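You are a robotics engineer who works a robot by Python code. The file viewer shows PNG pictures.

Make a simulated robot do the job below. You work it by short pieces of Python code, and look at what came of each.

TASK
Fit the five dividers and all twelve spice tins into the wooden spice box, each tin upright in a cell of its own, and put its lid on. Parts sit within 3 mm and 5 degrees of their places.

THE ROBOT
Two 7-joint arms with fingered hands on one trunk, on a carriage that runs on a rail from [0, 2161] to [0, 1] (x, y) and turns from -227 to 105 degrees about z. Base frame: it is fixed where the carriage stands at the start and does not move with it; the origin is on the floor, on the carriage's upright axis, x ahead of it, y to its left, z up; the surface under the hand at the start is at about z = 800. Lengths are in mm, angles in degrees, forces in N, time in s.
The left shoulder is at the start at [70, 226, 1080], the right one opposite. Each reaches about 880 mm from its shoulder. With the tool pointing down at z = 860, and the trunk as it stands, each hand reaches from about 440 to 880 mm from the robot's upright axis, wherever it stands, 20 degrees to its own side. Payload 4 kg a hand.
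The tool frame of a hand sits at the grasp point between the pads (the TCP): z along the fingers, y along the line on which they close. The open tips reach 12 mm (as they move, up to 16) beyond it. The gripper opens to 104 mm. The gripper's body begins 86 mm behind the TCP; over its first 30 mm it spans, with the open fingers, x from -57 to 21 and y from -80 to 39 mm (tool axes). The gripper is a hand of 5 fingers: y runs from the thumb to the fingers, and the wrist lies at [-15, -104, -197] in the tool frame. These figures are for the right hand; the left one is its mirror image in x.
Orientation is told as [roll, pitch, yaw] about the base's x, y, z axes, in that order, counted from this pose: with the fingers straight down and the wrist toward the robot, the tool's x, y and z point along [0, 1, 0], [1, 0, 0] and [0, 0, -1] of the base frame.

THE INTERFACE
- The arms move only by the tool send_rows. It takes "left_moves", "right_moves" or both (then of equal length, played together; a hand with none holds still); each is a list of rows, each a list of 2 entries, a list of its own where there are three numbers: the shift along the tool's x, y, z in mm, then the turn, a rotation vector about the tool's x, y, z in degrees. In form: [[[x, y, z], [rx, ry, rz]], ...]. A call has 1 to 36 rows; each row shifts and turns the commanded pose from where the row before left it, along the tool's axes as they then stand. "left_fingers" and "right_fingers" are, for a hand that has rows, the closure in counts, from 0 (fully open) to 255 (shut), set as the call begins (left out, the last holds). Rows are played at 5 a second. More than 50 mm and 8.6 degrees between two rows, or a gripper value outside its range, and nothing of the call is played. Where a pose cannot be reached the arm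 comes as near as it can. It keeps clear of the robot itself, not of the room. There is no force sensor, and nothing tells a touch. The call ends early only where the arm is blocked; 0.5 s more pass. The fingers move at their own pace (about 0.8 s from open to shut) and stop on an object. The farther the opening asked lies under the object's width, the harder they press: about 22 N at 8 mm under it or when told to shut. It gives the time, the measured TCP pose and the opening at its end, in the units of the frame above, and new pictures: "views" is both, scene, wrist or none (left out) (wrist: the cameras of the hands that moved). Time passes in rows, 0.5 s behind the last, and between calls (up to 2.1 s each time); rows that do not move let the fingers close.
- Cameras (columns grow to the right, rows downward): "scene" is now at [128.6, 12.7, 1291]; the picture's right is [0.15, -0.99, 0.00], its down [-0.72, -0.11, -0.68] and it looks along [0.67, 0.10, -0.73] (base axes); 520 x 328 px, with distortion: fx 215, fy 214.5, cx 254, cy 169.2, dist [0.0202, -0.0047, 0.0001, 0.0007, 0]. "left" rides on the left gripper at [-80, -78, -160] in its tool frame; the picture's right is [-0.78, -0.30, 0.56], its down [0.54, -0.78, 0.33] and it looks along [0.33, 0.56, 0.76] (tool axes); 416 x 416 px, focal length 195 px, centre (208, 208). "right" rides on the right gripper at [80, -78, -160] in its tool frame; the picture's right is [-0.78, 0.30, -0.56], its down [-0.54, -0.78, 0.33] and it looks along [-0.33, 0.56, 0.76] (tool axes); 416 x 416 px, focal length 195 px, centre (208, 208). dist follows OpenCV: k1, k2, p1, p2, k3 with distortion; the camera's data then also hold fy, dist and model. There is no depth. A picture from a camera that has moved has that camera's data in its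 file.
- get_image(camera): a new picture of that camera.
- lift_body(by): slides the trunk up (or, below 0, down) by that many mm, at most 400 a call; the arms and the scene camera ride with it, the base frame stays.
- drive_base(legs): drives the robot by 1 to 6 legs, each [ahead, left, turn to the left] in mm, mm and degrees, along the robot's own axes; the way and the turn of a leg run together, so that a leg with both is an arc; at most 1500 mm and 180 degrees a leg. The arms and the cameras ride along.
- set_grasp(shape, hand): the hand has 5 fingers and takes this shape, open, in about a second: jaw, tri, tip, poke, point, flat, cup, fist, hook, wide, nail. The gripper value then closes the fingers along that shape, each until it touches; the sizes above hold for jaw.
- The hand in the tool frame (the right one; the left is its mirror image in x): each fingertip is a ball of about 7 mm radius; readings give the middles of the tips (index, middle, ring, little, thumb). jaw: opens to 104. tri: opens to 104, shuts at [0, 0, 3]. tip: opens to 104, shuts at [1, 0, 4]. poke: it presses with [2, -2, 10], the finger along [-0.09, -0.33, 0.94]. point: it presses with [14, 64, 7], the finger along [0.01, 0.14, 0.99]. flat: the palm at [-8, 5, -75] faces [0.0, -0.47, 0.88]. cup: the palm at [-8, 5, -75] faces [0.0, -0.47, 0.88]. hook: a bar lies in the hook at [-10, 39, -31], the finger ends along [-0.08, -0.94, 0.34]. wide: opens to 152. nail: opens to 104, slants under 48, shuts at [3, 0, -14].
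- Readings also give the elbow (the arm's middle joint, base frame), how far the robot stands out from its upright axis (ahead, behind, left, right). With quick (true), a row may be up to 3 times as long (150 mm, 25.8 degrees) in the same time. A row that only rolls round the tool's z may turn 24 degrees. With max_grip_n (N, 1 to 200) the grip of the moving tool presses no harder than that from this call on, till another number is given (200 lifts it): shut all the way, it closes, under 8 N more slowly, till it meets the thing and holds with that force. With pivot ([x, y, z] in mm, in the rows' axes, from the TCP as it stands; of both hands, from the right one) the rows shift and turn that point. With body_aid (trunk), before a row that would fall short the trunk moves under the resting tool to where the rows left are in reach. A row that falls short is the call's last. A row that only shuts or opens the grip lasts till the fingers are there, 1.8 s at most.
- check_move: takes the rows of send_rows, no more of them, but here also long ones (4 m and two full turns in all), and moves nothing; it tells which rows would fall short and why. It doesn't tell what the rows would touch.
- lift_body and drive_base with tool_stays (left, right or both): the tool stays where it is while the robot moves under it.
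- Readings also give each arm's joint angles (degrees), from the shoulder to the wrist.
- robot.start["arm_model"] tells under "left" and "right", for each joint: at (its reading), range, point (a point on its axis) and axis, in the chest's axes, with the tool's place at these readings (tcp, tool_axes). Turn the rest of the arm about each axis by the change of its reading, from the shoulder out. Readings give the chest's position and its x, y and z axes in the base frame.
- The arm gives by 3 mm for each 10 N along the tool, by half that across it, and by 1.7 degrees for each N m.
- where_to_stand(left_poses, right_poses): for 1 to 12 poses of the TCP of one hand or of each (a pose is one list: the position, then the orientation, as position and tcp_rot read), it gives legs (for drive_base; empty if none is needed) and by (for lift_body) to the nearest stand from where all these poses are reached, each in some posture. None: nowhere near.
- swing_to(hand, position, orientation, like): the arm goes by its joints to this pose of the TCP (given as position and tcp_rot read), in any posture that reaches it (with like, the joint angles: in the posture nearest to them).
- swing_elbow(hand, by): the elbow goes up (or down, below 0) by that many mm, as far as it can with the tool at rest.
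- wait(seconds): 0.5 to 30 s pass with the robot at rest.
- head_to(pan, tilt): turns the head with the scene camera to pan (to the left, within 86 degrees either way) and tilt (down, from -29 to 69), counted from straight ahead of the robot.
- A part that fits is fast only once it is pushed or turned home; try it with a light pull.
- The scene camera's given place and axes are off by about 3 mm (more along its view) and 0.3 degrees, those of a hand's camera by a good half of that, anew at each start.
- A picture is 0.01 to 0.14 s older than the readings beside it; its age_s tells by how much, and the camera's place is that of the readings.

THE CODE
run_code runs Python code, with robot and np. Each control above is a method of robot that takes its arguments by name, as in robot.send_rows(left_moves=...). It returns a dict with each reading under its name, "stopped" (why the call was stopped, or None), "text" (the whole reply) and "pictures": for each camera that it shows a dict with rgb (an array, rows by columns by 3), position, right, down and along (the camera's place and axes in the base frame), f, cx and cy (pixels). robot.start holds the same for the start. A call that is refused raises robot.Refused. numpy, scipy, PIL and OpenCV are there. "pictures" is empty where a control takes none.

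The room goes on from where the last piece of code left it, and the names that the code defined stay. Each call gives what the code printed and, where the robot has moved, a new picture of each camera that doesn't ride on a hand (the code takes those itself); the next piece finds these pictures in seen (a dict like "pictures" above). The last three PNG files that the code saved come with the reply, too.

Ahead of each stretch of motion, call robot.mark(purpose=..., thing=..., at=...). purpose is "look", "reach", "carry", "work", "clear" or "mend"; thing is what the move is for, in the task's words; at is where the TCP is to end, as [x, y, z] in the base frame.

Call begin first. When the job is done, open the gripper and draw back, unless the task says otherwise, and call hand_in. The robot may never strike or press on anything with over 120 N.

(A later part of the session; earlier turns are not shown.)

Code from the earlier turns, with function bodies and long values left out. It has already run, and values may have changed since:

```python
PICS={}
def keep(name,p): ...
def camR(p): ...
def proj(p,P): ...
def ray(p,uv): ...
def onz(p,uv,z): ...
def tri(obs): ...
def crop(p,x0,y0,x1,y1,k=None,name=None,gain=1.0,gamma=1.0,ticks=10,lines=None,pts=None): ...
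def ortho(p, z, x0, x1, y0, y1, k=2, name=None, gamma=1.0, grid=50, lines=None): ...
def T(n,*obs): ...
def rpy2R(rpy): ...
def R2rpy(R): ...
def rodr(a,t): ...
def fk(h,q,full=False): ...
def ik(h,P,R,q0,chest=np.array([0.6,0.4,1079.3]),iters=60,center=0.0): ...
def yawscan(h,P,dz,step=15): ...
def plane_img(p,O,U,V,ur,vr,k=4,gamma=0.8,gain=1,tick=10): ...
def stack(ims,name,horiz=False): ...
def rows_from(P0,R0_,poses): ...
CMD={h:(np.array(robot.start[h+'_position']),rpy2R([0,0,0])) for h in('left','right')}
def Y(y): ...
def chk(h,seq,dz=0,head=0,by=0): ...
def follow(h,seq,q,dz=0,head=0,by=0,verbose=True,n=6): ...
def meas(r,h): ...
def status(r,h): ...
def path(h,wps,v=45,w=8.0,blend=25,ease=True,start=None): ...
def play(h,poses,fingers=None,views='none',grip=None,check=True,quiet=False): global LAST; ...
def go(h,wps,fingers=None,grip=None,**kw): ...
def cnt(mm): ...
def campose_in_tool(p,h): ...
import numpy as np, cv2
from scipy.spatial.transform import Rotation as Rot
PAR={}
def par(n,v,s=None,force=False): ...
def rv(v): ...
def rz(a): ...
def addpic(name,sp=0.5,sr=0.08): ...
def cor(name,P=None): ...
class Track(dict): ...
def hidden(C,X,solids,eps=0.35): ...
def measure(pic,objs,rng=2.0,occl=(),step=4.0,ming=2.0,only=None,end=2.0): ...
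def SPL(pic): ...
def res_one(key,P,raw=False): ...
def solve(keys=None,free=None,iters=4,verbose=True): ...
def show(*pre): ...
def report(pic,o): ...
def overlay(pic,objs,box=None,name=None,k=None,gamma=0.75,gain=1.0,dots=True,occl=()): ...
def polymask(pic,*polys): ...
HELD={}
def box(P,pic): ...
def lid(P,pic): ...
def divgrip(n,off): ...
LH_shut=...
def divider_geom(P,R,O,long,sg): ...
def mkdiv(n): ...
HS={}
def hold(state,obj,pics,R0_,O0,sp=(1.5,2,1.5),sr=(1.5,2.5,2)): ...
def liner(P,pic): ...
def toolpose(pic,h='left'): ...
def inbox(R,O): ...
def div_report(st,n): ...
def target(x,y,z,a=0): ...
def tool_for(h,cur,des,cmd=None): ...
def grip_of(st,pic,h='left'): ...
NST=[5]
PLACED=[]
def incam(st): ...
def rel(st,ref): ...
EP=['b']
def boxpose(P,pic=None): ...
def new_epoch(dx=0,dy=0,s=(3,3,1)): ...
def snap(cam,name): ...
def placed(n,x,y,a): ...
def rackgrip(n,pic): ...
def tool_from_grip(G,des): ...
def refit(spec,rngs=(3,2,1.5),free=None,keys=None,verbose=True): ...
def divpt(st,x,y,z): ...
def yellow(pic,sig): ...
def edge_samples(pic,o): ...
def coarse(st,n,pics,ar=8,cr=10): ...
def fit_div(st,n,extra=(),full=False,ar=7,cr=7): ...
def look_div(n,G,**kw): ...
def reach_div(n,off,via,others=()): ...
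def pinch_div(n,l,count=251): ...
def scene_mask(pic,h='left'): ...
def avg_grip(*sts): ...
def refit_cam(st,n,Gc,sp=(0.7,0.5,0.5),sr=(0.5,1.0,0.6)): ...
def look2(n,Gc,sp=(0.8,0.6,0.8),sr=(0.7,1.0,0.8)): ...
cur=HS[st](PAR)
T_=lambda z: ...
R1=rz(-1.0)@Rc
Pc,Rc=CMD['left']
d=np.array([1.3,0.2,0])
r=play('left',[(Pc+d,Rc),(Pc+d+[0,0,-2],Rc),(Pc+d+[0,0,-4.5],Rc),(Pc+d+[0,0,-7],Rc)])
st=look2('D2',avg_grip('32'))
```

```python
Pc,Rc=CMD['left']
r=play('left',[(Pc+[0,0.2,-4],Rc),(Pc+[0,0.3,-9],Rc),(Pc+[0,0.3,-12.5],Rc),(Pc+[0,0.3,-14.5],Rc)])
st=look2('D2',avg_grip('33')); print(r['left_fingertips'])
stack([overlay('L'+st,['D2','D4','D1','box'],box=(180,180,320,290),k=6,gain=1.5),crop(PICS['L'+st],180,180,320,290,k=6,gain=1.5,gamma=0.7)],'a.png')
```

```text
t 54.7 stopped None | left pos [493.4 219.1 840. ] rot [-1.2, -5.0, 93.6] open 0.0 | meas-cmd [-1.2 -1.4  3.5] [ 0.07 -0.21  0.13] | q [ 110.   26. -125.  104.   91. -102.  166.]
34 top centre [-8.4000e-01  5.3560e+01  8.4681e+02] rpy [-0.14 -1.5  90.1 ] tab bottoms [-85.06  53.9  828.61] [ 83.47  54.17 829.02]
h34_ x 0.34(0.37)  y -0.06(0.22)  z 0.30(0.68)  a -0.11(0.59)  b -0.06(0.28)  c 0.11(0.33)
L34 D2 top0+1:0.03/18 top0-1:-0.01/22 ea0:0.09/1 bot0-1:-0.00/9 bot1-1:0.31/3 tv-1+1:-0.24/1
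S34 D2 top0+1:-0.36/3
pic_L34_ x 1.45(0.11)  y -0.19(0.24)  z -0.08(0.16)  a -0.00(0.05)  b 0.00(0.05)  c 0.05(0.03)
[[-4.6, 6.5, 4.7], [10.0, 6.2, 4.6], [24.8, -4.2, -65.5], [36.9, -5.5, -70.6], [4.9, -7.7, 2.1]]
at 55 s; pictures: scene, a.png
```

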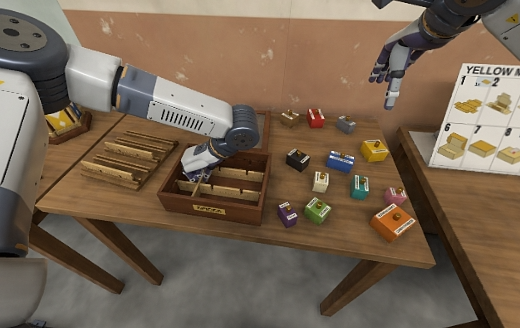

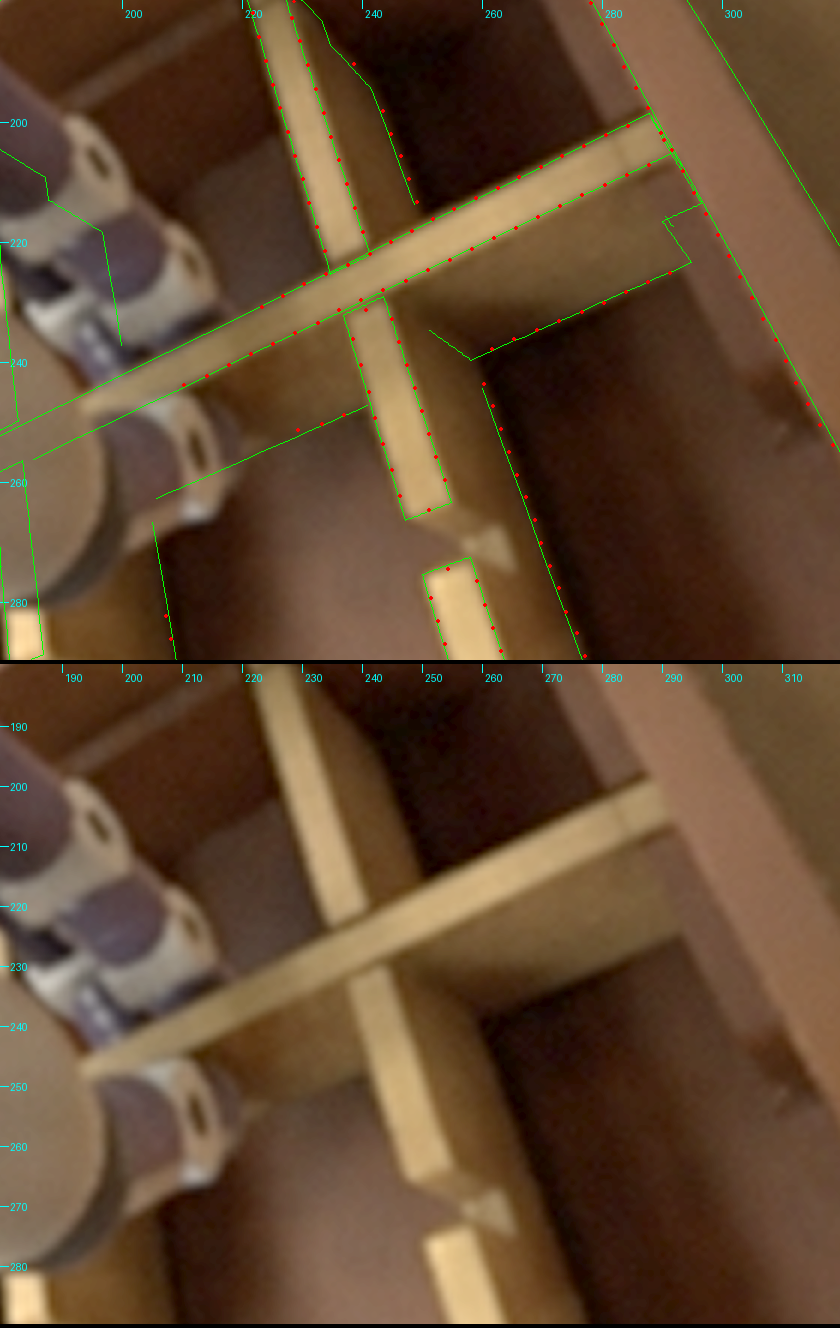

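```python
placed('D2',-0.3,53.7,90)
Pc,Rc=CMD['left']
robot.mark(purpose='clear',thing='short divider',at=[float(Pc[0]),float(Pc[1]),905.])
r=play('left',[(Pc+[0,0,2.5],Rc),(Pc+[0,0,2.5],Rc)],fingers=cnt(17))
l=reach_div('D3',3,[(Pc+[0,0,30],Rc),(Pc[0]+3,Pc[1]+10,915,88),(540,370,920,30)],['D5'])
```

```text
t 55.6 stopped None | left pos [493.4 220.2 839.4] rot [-1.0, -5.1, 93.5] open 15.3 | meas-cmd [-1.2 -0.3  0.4] [ 0.16 -0.01  0.04] | q [ 110.   26. -125.  104.   91. -102.  166.]
t 59.7 stopped None | left pos [569.6 485.7 843.9] rot [0.2, 0.1, -8.7] open 15.6 | meas-cmd [ 0.1 -0.2  1.9] [0.21 0.07 0.23] | q [ 110.   78. -120.   90.   92.  -42.    3.]
N 163 chi/N 0.25 step 0.107
N 165 chi/N 0.23 step 0.003
D3_ x 569.11(0.21)  y 482.54(0.43)  a -8.82(0.14)  r -0.41(0.40)
pic_L35 _x -0.03(0.21)  _y 0.32(0.41)  _z 1.27(0.38)  _a 0.07(0.07)  _b 0.01(0.07)  _c -0.08(0.04)
[-3.1766145  -0.01317736 -4.56549311]
at 60 s; pictures: scene, a.png
```

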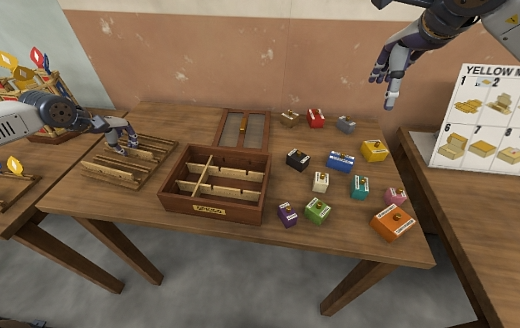

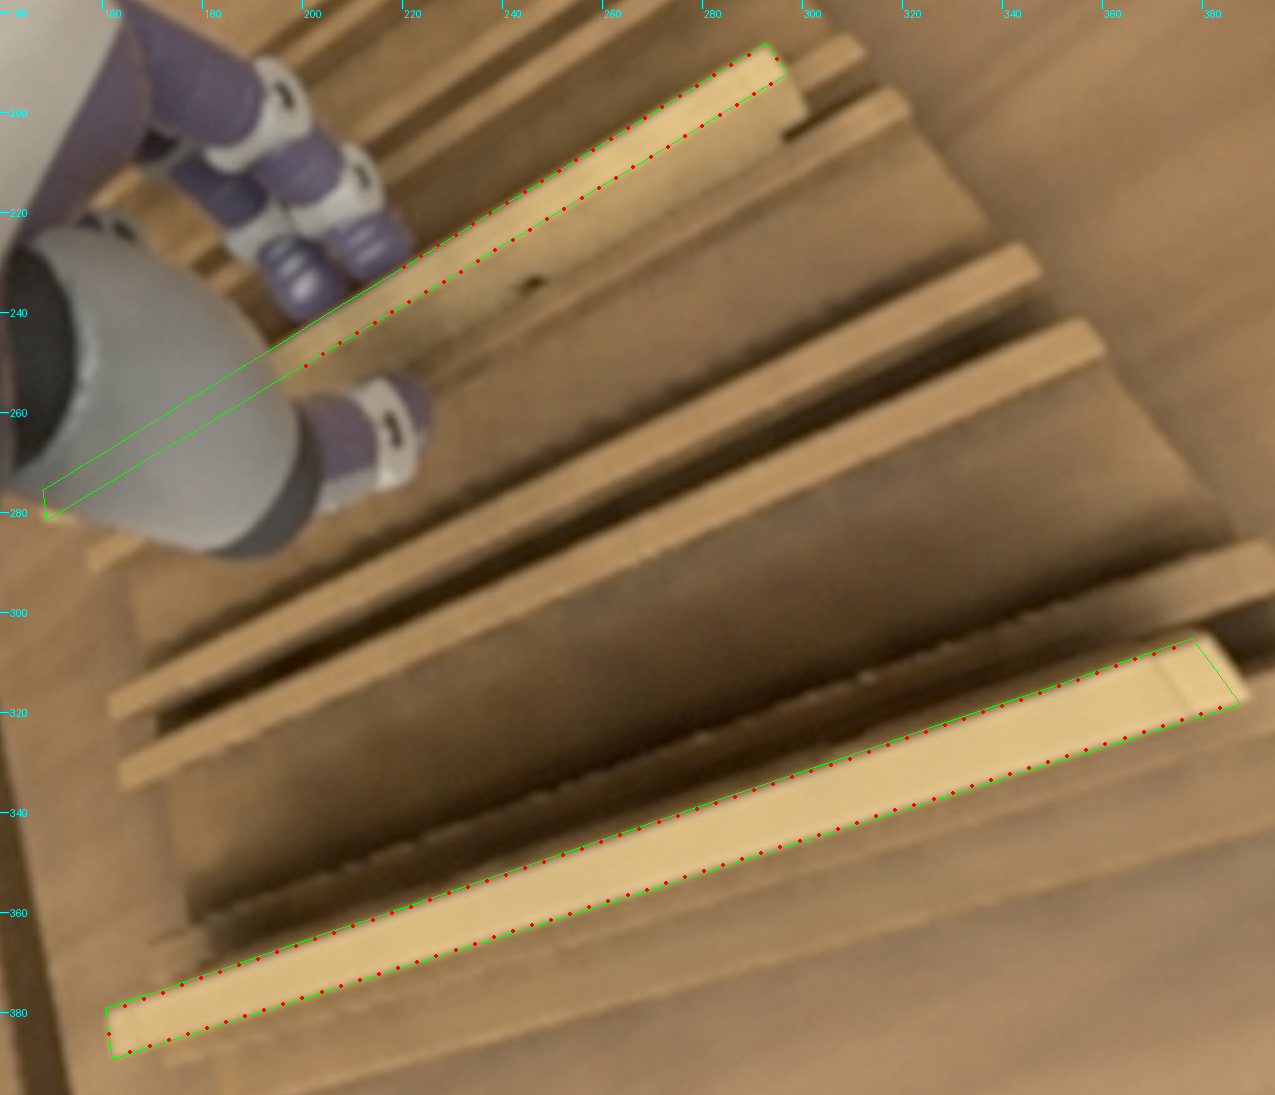

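```python
def pinch_div(n,l,count=250):
    Pc,Rc=CMD['left']; g=rackgrip(n,l)[1]
    r=play('left',[(Pc+Rc[:,1]*(g[1]+0.5)+[0,0,np.clip(-7-g[2],-3,3)],Rc)]*2,fingers=count,grip=200); print(r['left_fingertips'])
    NST[0]+=1; l='L%d'%NST[0]; snap('left',l); polymask(l,LH_shut)
    G=rackgrip(n,l); print(G[1]); return G
G=pinch_div('D3',l)
Pd,Rd_=tool_from_grip(G,target(0,15.5,915,-90)); print(Pd,R2rpy(Rd_))
robot.mark(purpose='carry',thing='short divider',at=[float(Pd[0]),float(Pd[1]),840.])
P=CMD['left'][0]
r=go('left',[(P[0],P[1],867,-9.),(P[0],P[1],905,-9.),(535,340,930,-50),(Pd[0],Pd[1],925,-91.6),(Pd,Rd_)],v=[14,30,45,45,20])
new_epoch(s=(1,1,0.3))
st=look_div('D3',G,full=True); print(r['left_fingertips'])
show('cam_left','b_',EP[-1]+'_','inD1','inD4','inD2','d_','m_','n_')
overlay('L'+st,['D3','D2','D4','D1','box','liner'],name='a.png',gain=1.2);overlay('S'+st,['D3','box'],box=(150,125,280,215),name='b.png',gain=1.2)
```

```text
t 60.5 stopped None | left pos [568.7 485.  840.1] rot [0.2, 0.1, -8.7] open 6.1 | meas-cmd [-1.3 -0.8  0.5] [0.21 0.07 0.23] | q [ 109.   78. -120.   90.   92.  -42.    3.]
[[-9.2, 8.0, 4.0], [7.8, 8.9, 3.0], [25.5, -7.4, -57.8], [35.6, -8.0, -64.6], [0.0, -7.2, 2.1]]
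[-2.33526985  0.76395113 -8.36394154]
[491.47215444 182.10216582 906.6456071 ] [  0.2          0.1        -91.48155301]
t 64.2 stopped None | left pos [492.5 181.  908.3] rot [0.3, 0.3, -91.6] open 4.4 | meas-cmd [ 1.  -1.1  1.7] [ 0.2  -0.11 -0.12] | q [ 107.   56. -109.  103.  128.  -60.  -56.]
coarse [15.96 -4.   -3.25 -1.5 ]
N 19726 chi/N 0.14 step 0.134
N 19725 chi/N 0.14 step 0.031
37 top centre [-4.5000e-01  1.5590e+01  9.1768e+02] rpy [-7.000e-02  2.350e+00 -9.305e+01] tab bottoms [ 83.64  11.85 899.6 ] [-84.51  20.81 899.79]
h37_ x -0.66(0.46)  y -2.07(0.43)  z 1.04(0.48)  a -0.10(0.41)  b 2.15(0.21)  c -2.88(0.22)
pic_L37_ x 0.61(0.40)  y 0.29(0.40)  z 0.25(0.20)  a -0.11(0.05)  b -0.03(0.06)  c 0.02(0.07)
[[-9.2, 8.0, 4.0], [7.8, 8.9, 3.0], [25.2, -3.9, -64.4], [36.5, -6.3, -70.0], [0.1, -9.0, 2.5]]
cam_left _x 0.14(0.22)  _y -0.62(0.19)  _z 0.28(0.25)  _a 0.11(0.03)  _b -0.14(0.03)  _c 0.03(0.04)
b_ x 482.97(0.19)  y 165.78(0.18)  a -1.46(0.05)  L 237.16(0.16)  W 174.95(0.12)  t 8.69(0.02)  z 874.48(0.27)  lt 6.07(0.02)  lz 846.64(0.27)  fz 810.57(0.30)  nw 7.00(1.00)  cw 9.00(1.00)
b3_ x 488.08(0.42)  y 165.38(0.43)  a -1.55(0.09)
inD1 _x 39.98(0.04)  _y -0.93(0.07)  _z 0.27(0.08)  _a -0.06(0.01)  _r 0.30(0.08)  _t 0.15(0.05)
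inD4 _x -27.57(0.05)  _y -0.07(0.09)  _z 0.73(0.09)  _a 179.99(0.03)  _r 0.16(0.11)  _t 0.03(0.07)
inD2 _x -0.36(0.37)  _y 53.13(0.15)  _z 0.99(0.68)  _a 89.94(0.07)  _r -1.17(0.17)  _t 0.01(0.27)
d_ t 6.67(0.01)  LL 236.17(0.13)  LS 174.39(0.23)  h 36.13(0.11)  tab 5.80(0.05)  th 18.00(0.12)  nw 7.17(0.05)  ztop 847.99(0.37)
m_ 1 -28.01(0.19)  2 39.96(0.18)
n_ 1 53.86(0.08)  2 15.77(0.07)  3 -65.75(0.08)
at 64 s; pictures: scene, a.png, b.png
```

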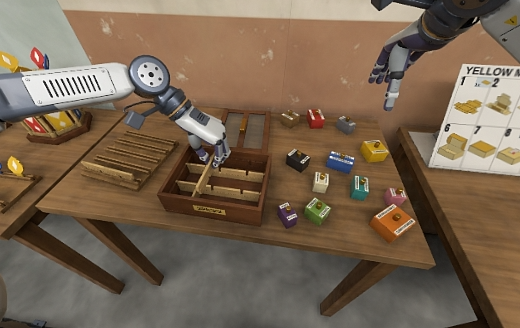

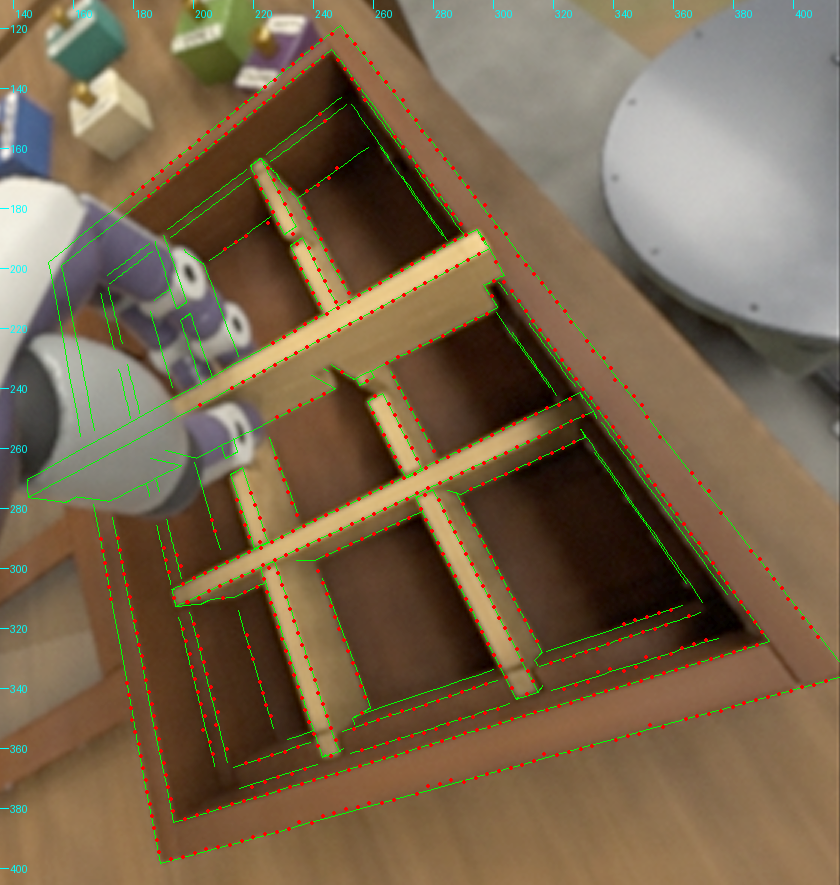

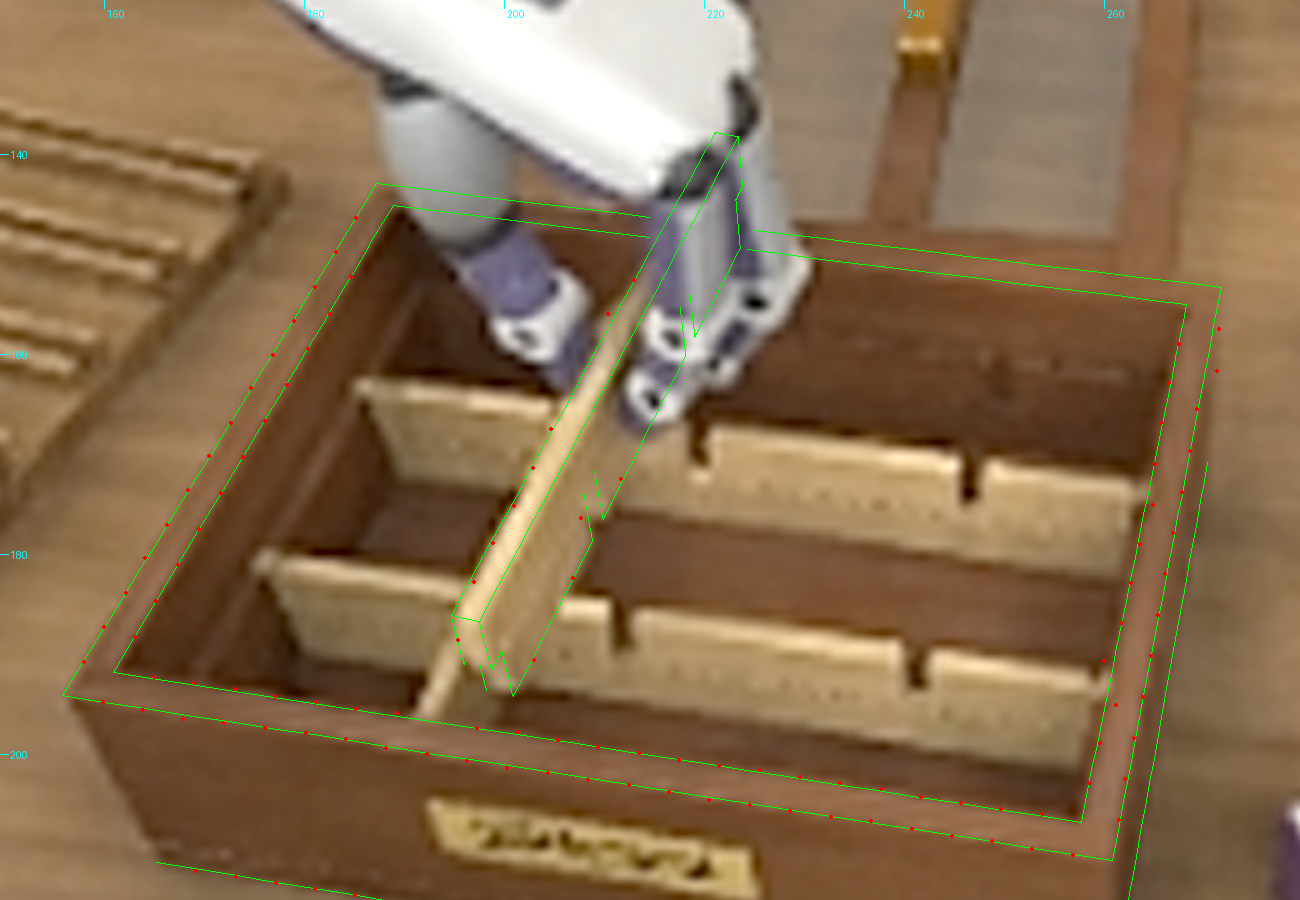

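```python
def pose_err(st,y,a):
    R,O=inbox(*HS[st](PAR)); e=Rot.from_matrix(rz(a).T@R).as_rotvec(degrees=True)
    return O[0],O[1]-y,e
tp=tool_for('left',HS[st](PAR),target(0,15.3,898,-90))
r=go('left',[tp],v=12,w=3)
st=look2('D3',avg_grip('37')); print(r['left_fingertips'])
ex_,ey_,e=pose_err(st,15.3,-90)
if abs(ex_)<2 and abs(ey_)<2 and np.abs(e).max()<1.5:
    cur=HS[st](PAR); T_=lambda z:tool_for('left',cur,target(0,15.3,z,-90))
    r=play('left',path('left',[T_(896.5),T_(888),T_(869)],v=[3,4.5,6.5],ease=False))
    st=look2('D3',avg_grip(st)); print(r['left_fingertips'])
stack([overlay('L'+st,['D3','D2','D4','D1','box'],box=(180,170,320,290),k=6,gain=1.3),overlay('S'+st,['D3','box'],box=(160,150,240,210),k=8,gain=1.2)],'a.png')
```

```text
t 65.3 stopped None | left pos [492.2 182.5 887.6] rot [0.3, -2.2, -88.5] open 4.4 | meas-cmd [0.3 1.  0.7] [ 0.06 -0.16 -0.06] | q [ 104.   58. -109.  104.  128.  -56.  -56.]
38 top centre [-5.4000e-01  1.5250e+01  8.9767e+02] rpy [  0.19   0.13 -89.97] tab bottoms [ 83.71  15.34 879.95] [-84.68  15.24 879.4 ]
h38_ x 0.11(0.20)  y -0.02(0.10)  z -0.25(0.35)  a 0.08(0.31)  b 0.13(0.18)  c 0.09(0.18)
L38 D3 top0+1:0.06/19 top0-1:-0.04/26 ea0:0.04/1 bot0-1:-0.05/12 va0-1:0.14/1 vb0-1:-0.45/1 bot1-1:0.19/5 tv-1-1:-0.15/1 tb-1-1:-0.23/1
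S38 D3 top0-1:0.10/6 bot0+1:0.10/1 vb0+1:-0.24/1 bot1+1:-0.02/1 tv-1-1:0.17/1
pic_L38_ x -0.72(0.16)  y 0.50(0.15)  z 0.38(0.15)  a -0.12(0.04)  b 0.05(0.05)  c -0.05(0.02)
[[-9.2, 8.0, 4.0], [7.8, 8.9, 3.0], [25.2, -3.9, -64.4], [36.5, -6.3, -70.0], [0.1, -9.0, 2.5]]
t 67.0 stopped None | left pos [492.4 180.1 859.6] rot [-0.1, -2.1, -88.4] open 3.3 | meas-cmd [ 0.  -1.4  1.4] [0.27 0.05 0.06] | q [ 102.   57. -110.  103.  127.  -53.  -58.]
39 top centre [  0.95  14.46 870.48] rpy [ -0.87   0.29 -91.09] tab bottoms [ 84.85  12.96 851.21] [-83.49  16.14 853.76]
h39_ x 0.09(0.29)  y 0.89(0.15)  z 1.16(0.49)  a -0.60(0.52)  b 0.22(0.39)  c -1.10(0.33)
L39 D3 top0+1:-0.08/11 top0-1:-0.14/14 ea0:-0.08/1 bot1-1:-0.01/4
S39 D3 top0-1:-0.15/7 bot0+1:-0.32/1
pic_L39_ x -0.66(0.13)  y 0.60(0.12)  z 0.30(0.13)  a -0.18(0.04)  b 0.05(0.05)  c 0.00(0.02)
[[-9.2, 8.0, 4.0], [8.9, 9.5, 3.0], [25.2, -3.9, -64.4], [36.5, -6.3, -70.0], [0.1, -9.0, 2.5]]
at 67 s; pictures: scene, a.png
```

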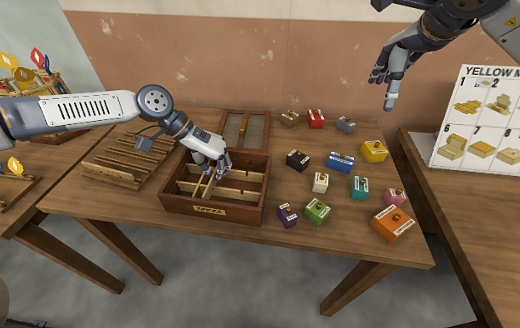

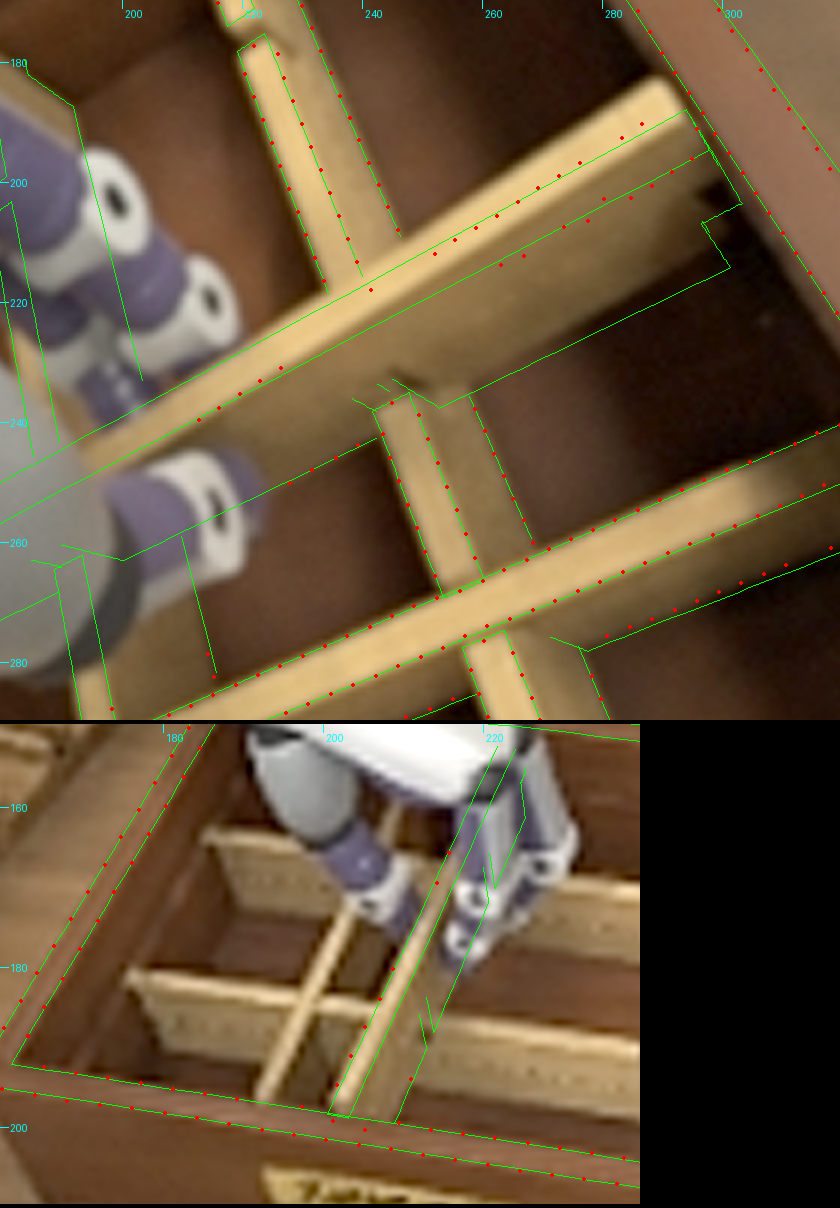

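```python
def wide_fit(st,n,Gc,sr=(6,1.5,1.5)):
    l='L'+st;s='S'+st;q=cor(l);C=camR(q)
    hold(st,n,[l,s],C.T@Gc[0],q['position']+C.T@Gc[1],sp=(1.5,1.5,1.5),sr=sr)
    print(coarse(st,n,[l,s],12,1.5))
    fr=lambda k:k.startswith('h'+st+'_')
    for rng in (3,2,1.3):
        measure(l,[n],rng=rng,occl=['box']+PLACED,ming=1.0); measure(s,[n],rng=min(rng,1.5),occl=['box']+PLACED)
        solve(keys=[(l,n),(s,n)],free=fr,verbose=False)
    div_report(st,n); show('h'+st+'_'); report(l,n); report(s,n)
wide_fit(st,'D3',avg_grip('38'))
stack([overlay('L'+st,['D3','D2','D4','D1','box','liner'],box=(180,170,320,290),k=6,gain=1.3),crop(PICS['L'+st],180,170,320,290,k=6,gain=1.5,gamma=0.7)],'a.png')
overlay('S'+st,['D3','box'],box=(160,150,240,210),k=10,gain=1.2,name='b.png')
```

```text
(np.float64(14.897086668439403), np.float64(-6.0), np.float64(1.5), -1.5)
39 top centre [  0.91  14.64 869.61] rpy [ -6.67   0.39 -90.01] tab bottoms [ 82.45  14.81 841.96] [-84.8   14.71 861.5 ]
h39_ x -0.10(0.26)  y 0.85(0.11)  z 0.29(0.43)  a -6.40(0.46)  b 0.31(0.22)  c -0.00(0.26)
L39 D3 top0+1:0.18/19 top0-1:-0.06/25 ea0:0.02/1 bot0-1:-0.01/12 vb0-1:0.02/1 bot1-1:0.05/3 tv-1+1:-0.92/1 tb-1-1:-0.23/1
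S39 D3 top0-1:0.20/5 bot0+1:-0.02/1 vb0+1:-0.33/1
at 67 s; pictures: a.png, b.png
```

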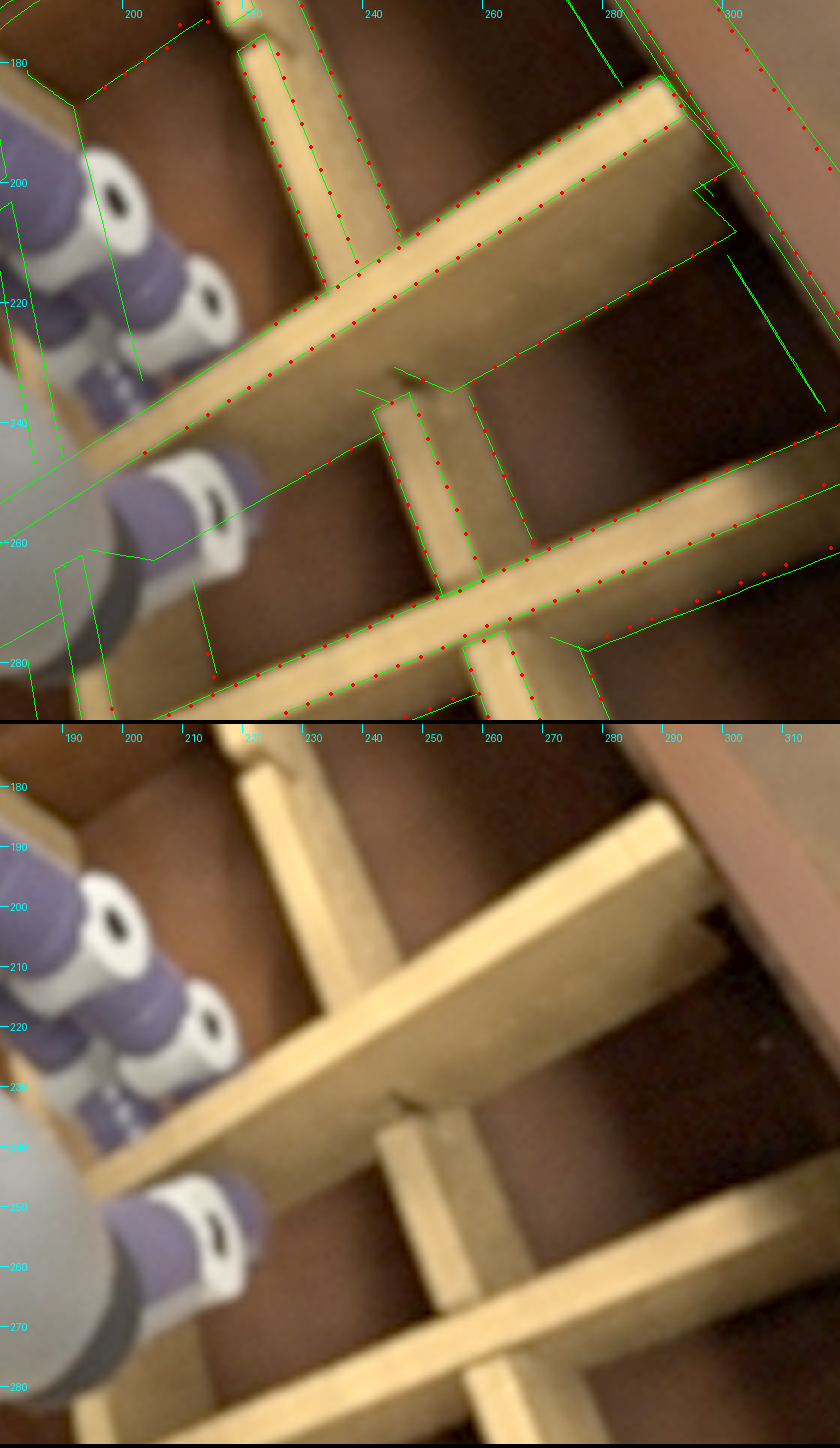

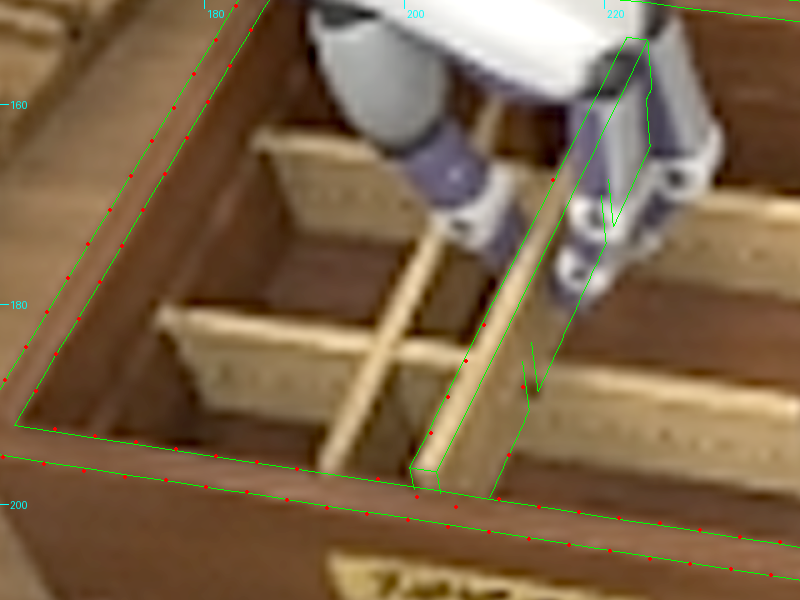

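```python
robot.mark(purpose='mend',thing='short divider',at=[float(x) for x in CMD['left'][0]])
cur=HS[st](PAR)
mid=target(0.8,15.4,874,-90); mid=(mid[0]@rv([-4,0,0]),mid[1])
r=play('left',[tool_for('left',cur,mid),tool_for('left',cur,(target(0.4,15.4,873,-90)[0]@rv([-1.5,0,0]),target(0.4,15.4,873,-90)[1])),tool_for('left',cur,target(0.2,15.4,869,-90))])
Gc=avg_grip(st); st=look2('D3',Gc); wide_fit(st,'D3',Gc,sr=(3,1,0.8)); print(r['left_fingertips'])
stack([overlay('L'+st,['D3','D2','D4','D1','box'],box=(180,170,320,290),k=6,gain=1.3),overlay('S'+st,['D3','box'],box=(160,150,240,210),k=8,gain=1.2)],'a.png')
```

```text
t 68.2 stopped None | left pos [493.5 181.6 859.5] rot [6.4, -3.1, -88.7] open 4.1 | meas-cmd [ 0.5 -0.6  1.5] [-0.    0.19  0.08] | q [ 102.   60. -110.  108.  122.  -47.  -58.]
40 top centre [-7.0000e-01  1.5790e+01  8.6909e+02] rpy [ -1.29  -1.47 -89.53] tab bottoms [ 83.07  15.97 849.2 ] [-85.27  14.68 852.99]
h40_ x -0.54(0.26)  y -0.25(0.35)  z 0.33(0.43)  a -1.27(0.45)  b -1.34(0.22)  c 0.26(0.27)
L40 D3 top0+1:0.10/19 top0-1:-0.05/25 bot0-1:-0.04/11 vb0-1:0.06/1 bot1-1:0.17/4
S40 D3 top0-1:-0.03/6 bot0+1:-0.18/1
pic_L40_ x -0.86(0.10)  y 0.44(0.12)  z 0.75(0.14)  a -0.06(0.04)  b -0.09(0.04)  c 0.08(0.02)
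(np.float64(13.009060192605425), np.float64(-3.0), np.float64(-1.5), 0)
40 top centre [3.2000e-01 1.5300e+01 8.6804e+02] rpy [ -3.03  -1.6  -90.4 ] tab bottoms [ 83.44  14.09 845.62] [-84.71  15.51 854.53]
h40_ x -0.04(0.29)  y 0.77(0.25)  z -0.72(0.50)  a -3.02(0.54)  b -1.46(0.22)  c -0.64(0.31)
L40 D3 top0+1:0.07/18 top0-1:-0.03/25 ea0:-0.40/1 bot0-1:0.00/11 vb0-1:0.25/1 bot1-1:0.07/4
S40 D3 top0-1:0.09/6 bot0+1:-0.04/1 vb0+1:-0.17/1
[[-9.2, 8.0, 4.0], [8.9, 9.5, 3.0], [25.1, -5.1, -62.0], [36.1, -7.0, -67.2], [0.1, -9.0, 2.5]]
at 68 s; pictures: scene, a.png
```

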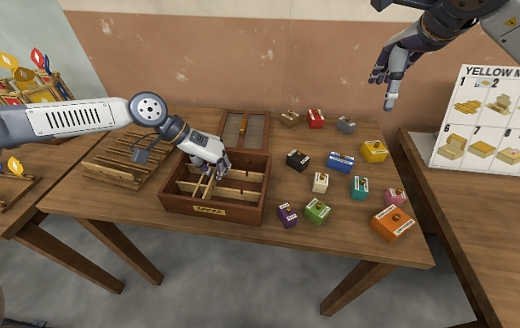

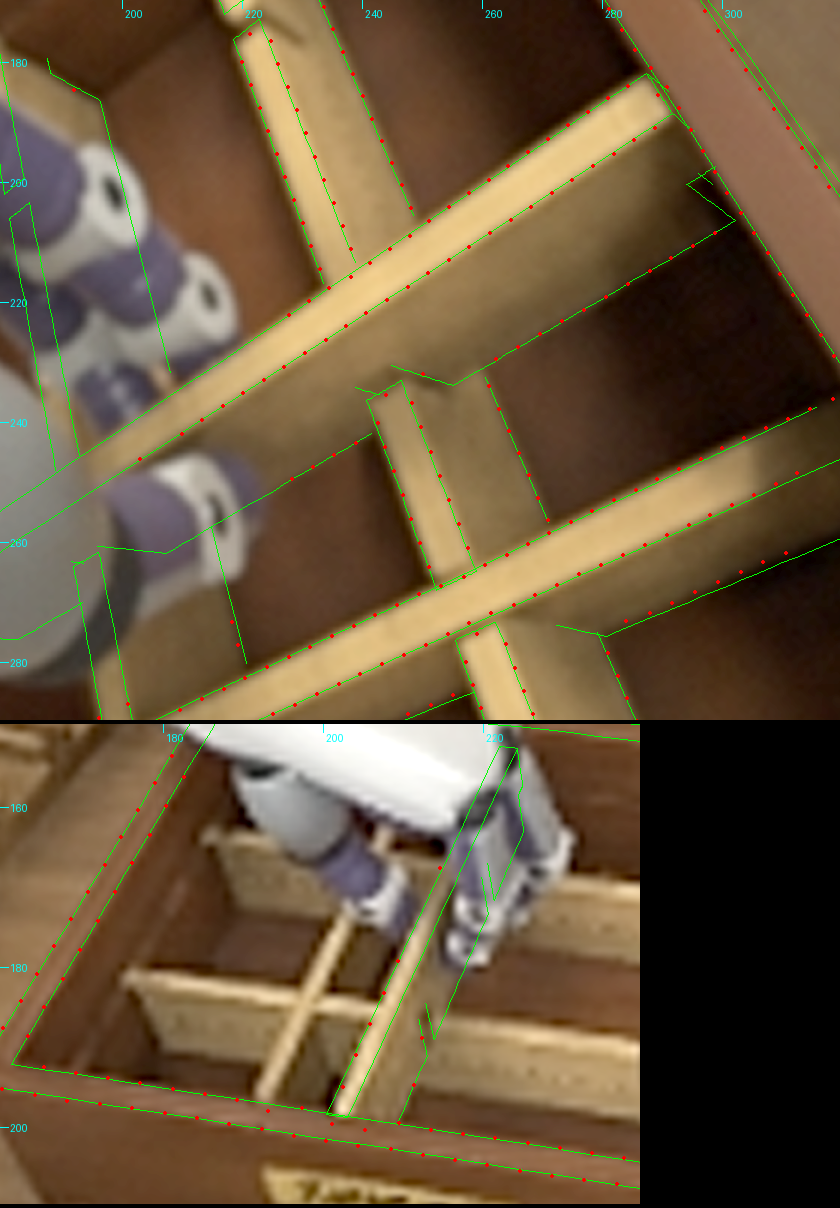

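```python
robot.mark(purpose='carry',thing='short divider',at=[493.,182.,838.])
Pc,Rc=CMD['left']; d=np.array([0.2,0.2,0])
r=play('left',[(Pc+d+[0,0,-2],Rc),(Pc+d+[0,0,-4.5],Rc),(Pc+d+[0,0,-7],Rc),(Pc+d+[0,0,-9],Rc)])
Gc=avg_grip(st); st=look2('D3',Gc); wide_fit(st,'D3',Gc,sr=(3,1,0.6)); print(r['left_fingertips'])
stack([overlay('L'+st,['D3','D2','D4','D1','box'],box=(180,170,320,290),k=6,gain=1.3),overlay('S'+st,['D3','box'],box=(160,150,240,210),k=8,gain=1.2)],'a.png')
```

```text
t 69.5 stopped None | left pos [492.3 180.5 850.5] rot [6.4, -3.1, -88.7] open 2.7 | meas-cmd [-0.9 -1.9  1.5] [-0.    0.19  0.08] | q [ 100.   60. -110.  108.  122.  -46.  -59.]
41 top centre [5.6000e-01 1.4750e+01 8.5841e+02] rpy [ -2.2   -0.8  -91.01] tab bottoms [ 83.98  12.98 837.19] [-84.26  16.04 843.66]
h41_ x 0.79(0.27)  y -0.17(0.56)  z -0.86(0.48)  a 0.93(0.52)  b 0.85(0.23)  c -0.58(0.29)
L41 D3 top0+1:0.02/18 top0-1:0.01/23 bot0-1:-0.09/12 vb0-1:0.76/1 bot1-1:0.01/3
S41 D3 top0-1:0.28/4 bot0+1:0.15/1
pic_L41_ x -0.75(0.09)  y -0.78(0.11)  z 0.11(0.13)  a -0.03(0.03)  b 0.01(0.04)  c 0.00(0.02)
(np.float64(10.80906811689287), np.float64(3.0), np.float64(0.0), 0)
41 top centre [-4.0000e-02  1.4910e+01  8.5881e+02] rpy [ -1.16  -0.67 -90.48] tab bottoms [ 83.77  13.98 839.11] [-84.58  15.43 842.52]
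h41_ x 0.64(0.33)  y -0.78(1.08)  z -0.49(0.62)  a 1.98(0.73)  b 0.95(0.24)  c -0.06(0.38)
L41 D3 top0+1:0.05/18 top0-1:-0.02/22 bot0-1:-0.13/12 vb0-1:0.62/1 bot1-1:0.05/3
S41 D3 top0-1:-0.01/5 bot0+1:0.01/1
[[-8.4, 7.8, 3.8], [7.9, 8.8, 3.2], [24.6, -5.7, -63.0], [35.5, -5.6, -68.9], [0.1, -9.0, 2.5]]
at 70 s; pictures: scene, a.png
```

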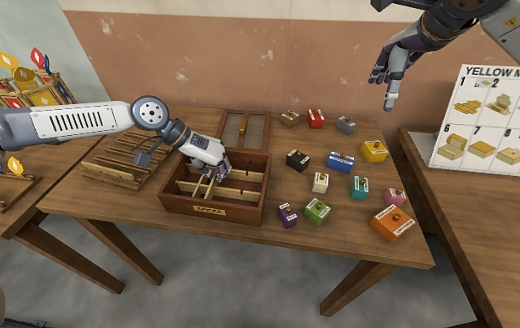

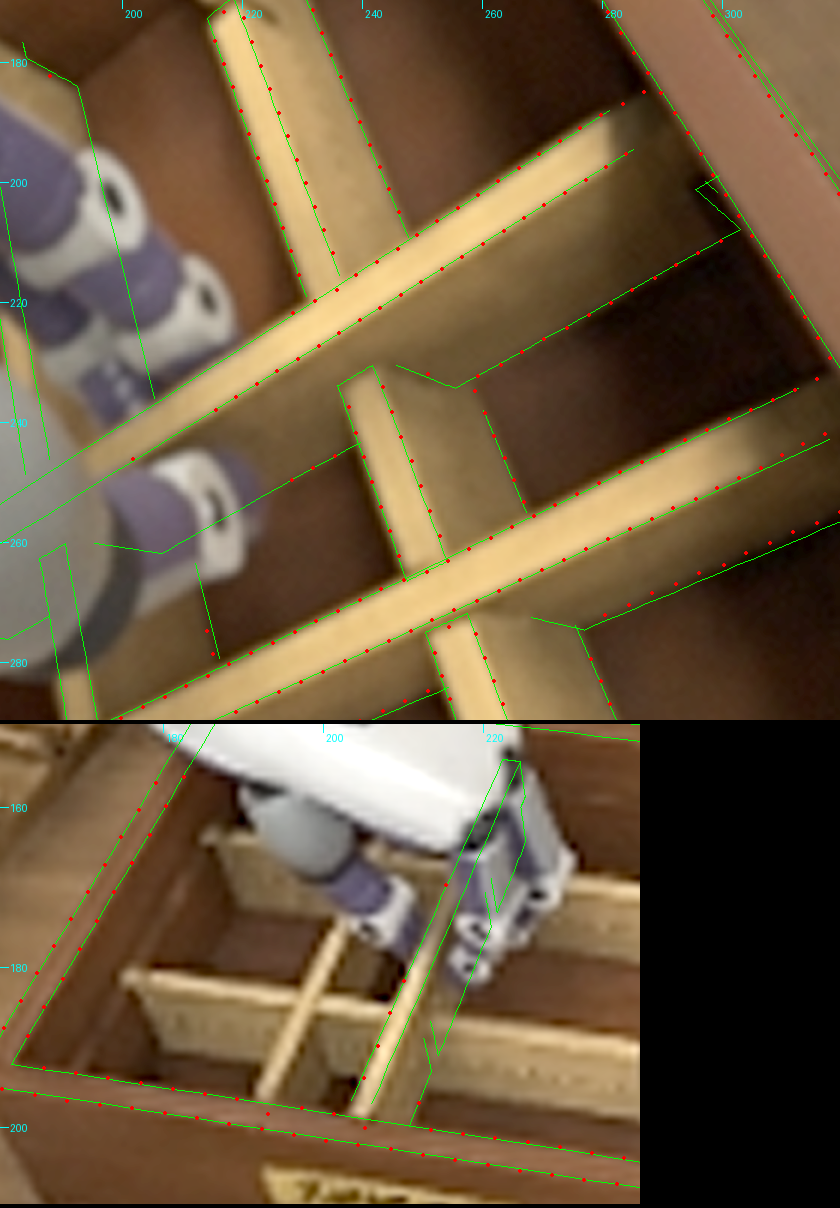

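```python
Pc,Rc=CMD['left']
r=play('left',[(Pc+[0,0.2,-4],Rc),(Pc+[0,0.4,-9],Rc),(Pc+[0,0.4,-12.5],Rc),(Pc+[0,0.4,-14.5],Rc)])
Gc=avg_grip(st); st=look2('D3',Gc); wide_fit(st,'D3',Gc,sr=(2,1,0.6)); print(r['left_fingertips'])
stack([overlay('L'+st,['D3','D2','D4','D1','box'],box=(180,170,320,290),k=6,gain=1.3),crop(PICS['L'+st],180,170,320,290,k=6,gain=1.3,gamma=0.7)],'a.png')
```

```text
t 70.9 stopped None | left pos [491.8 182.5 835.9] rot [6.5, -3.2, -88.8] open 3.7 | meas-cmd [-1.4 -0.3  1.4] [-0.1   0.09 -0.02] | q [ 102.   59. -114.  108.  123.  -44.  -60.]
42 top centre [-6.0000e-01  1.4770e+01  8.4561e+02] rpy [ -1.2   -0.43 -90.38] tab bottoms [ 83.19  14.07 825.86] [-85.15  15.21 829.37]
h42_ x 0.33(0.30)  y 0.00(0.60)  z 0.18(0.52)  a 0.01(0.56)  b 0.24(0.32)  c 0.07(0.34)
L42 D3 top0+1:0.01/15 top0-1:-0.06/23 bot0-1:0.04/12 bot1-1:-0.04/1
S42 D3 top0-1:0.05/3
pic_L42_ x -0.26(0.08)  y -0.14(0.09)  z -0.70(0.13)  a -0.06(0.03)  b 0.06(0.04)  c -0.02(0.02)
(np.float64(9.332582730690252), np.float64(-3.0), np.float64(-0.75), 0)
42 top centre [-6.0000e-01  1.4760e+01  8.4561e+02] rpy [ -1.2   -0.42 -90.39] tab bottoms [ 83.19  14.04 825.86] [-85.15  15.22 829.38]
h42_ x 0.34(0.41)  y 0.00(1.50)  z 0.18(0.74)  a 0.01(0.82)  b 0.25(0.33)  c 0.06(0.46)
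L42 D3 top0+1:0.02/15 top0-1:-0.07/23 bot0-1:0.04/12 bot1-1:-0.05/1
S42 D3 top0-1:0.05/3
[[-8.5, 7.5, 4.4], [9.1, 9.6, 4.9], [25.2, -6.4, -58.4], [36.1, -7.9, -63.7], [0.1, -9.0, 2.5]]
at 71 s; pictures: scene, a.png
```

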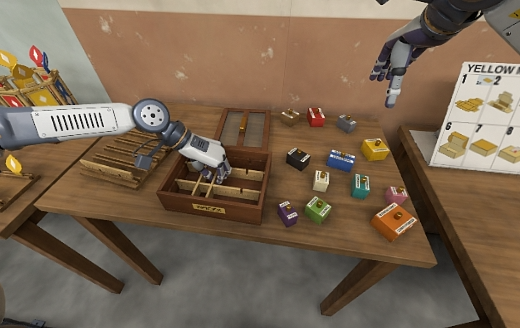

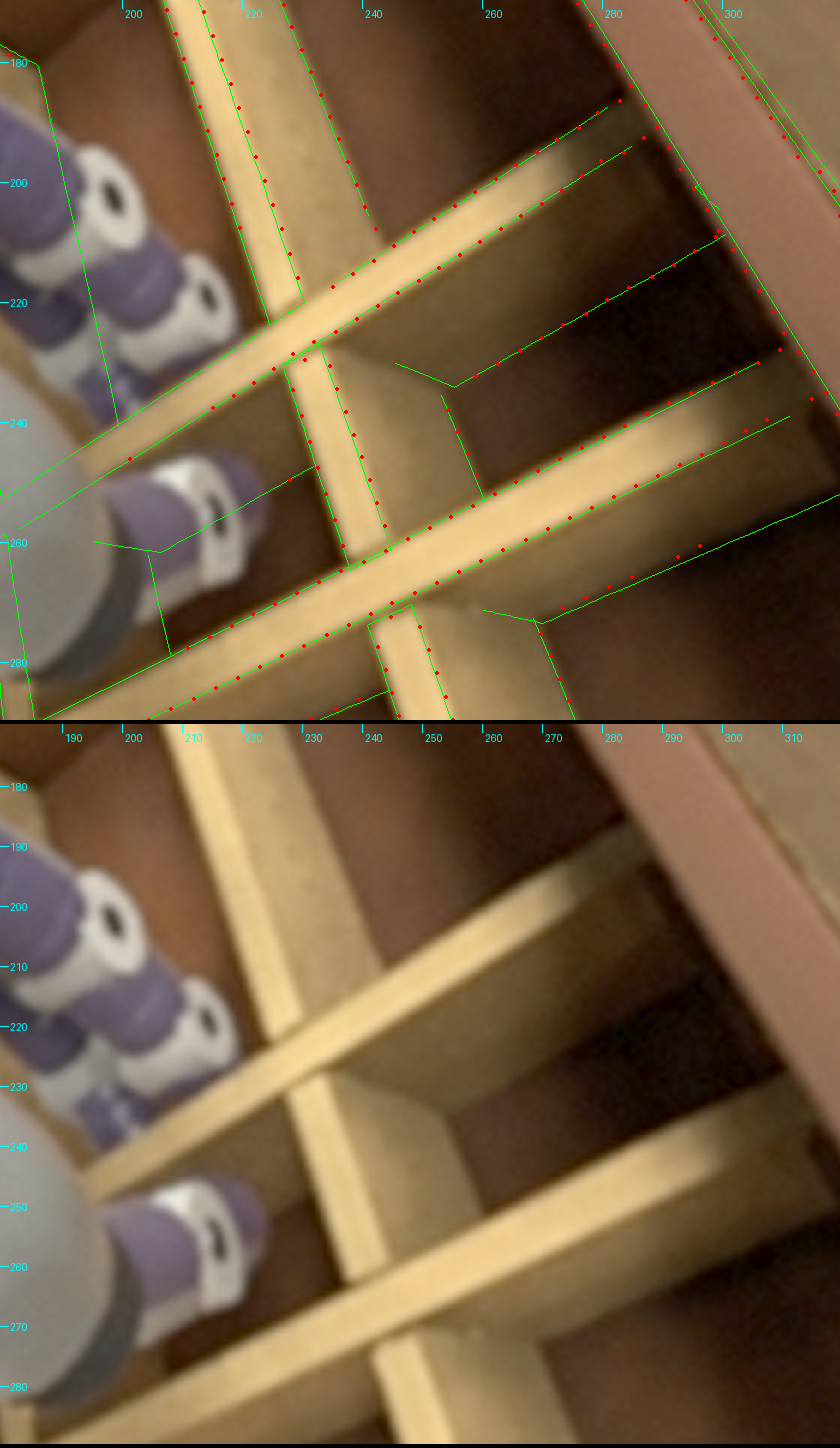

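```python
placed('D3',-0.3,15.2,-90)
Pc,Rc=CMD['left']
robot.mark(purpose='clear',thing='short divider',at=[float(Pc[0]),float(Pc[1]),905.])
r=play('left',[(Pc+[0,0,1.5],Rc),(Pc+[0,0,2],Rc)],fingers=cnt(16))
l=reach_div('D5',-3,[(Pc+[0,0,30],Rc),(Pc[0],Pc[1]+10,912,-86),(485,370,915,-35)])
for yw in (88.4,94,98):
    print(yw,chk('left',[(480,494,905,-9),(487,300,930,40),(490,101,915,88),(490,101,895,yw),(490,101,838,yw)])['text'].split('left fingertips')[0])
```

```text
t 71.8 stopped None | left pos [493.2 181.1 837.6] rot [6.4, -3.1, -88.6] open 15.3 | meas-cmd [ 0.  -1.7  1.1] [-0.    0.19  0.18] | q [ 102.   59. -114.  108.  123.  -45.  -60.]
t 75.2 stopped None | left pos [480.2 491.5 844.7] rot [-0.3, 0.3, -8.8] open 15.8 | meas-cmd [ 1.6 -3.3  2.7] [-0.25  0.34  0.1 ] | q [ 110.   95. -114.  106.   86.  -50.    3.]
N 45 chi/N 0.04 step 0.002
N 48 chi/N 0.04 step 0.000
D5_ x 479.83(0.64)  y 495.30(0.57)  a -8.77(0.17)  r -0.16(0.40)
pic_L43 _x 0.02(0.50)  _y -0.00(0.50)  _z -0.06(0.49)  _a -0.00(0.08)  _b 0.00(0.08)  _c 0.00(0.08)
[ 3.67632086 -0.9668984  -3.30244842]
88.4 every row is in reach

94 every row is in reach

98 every row is in reach
at 75 s; pictures: scene, a.png
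```

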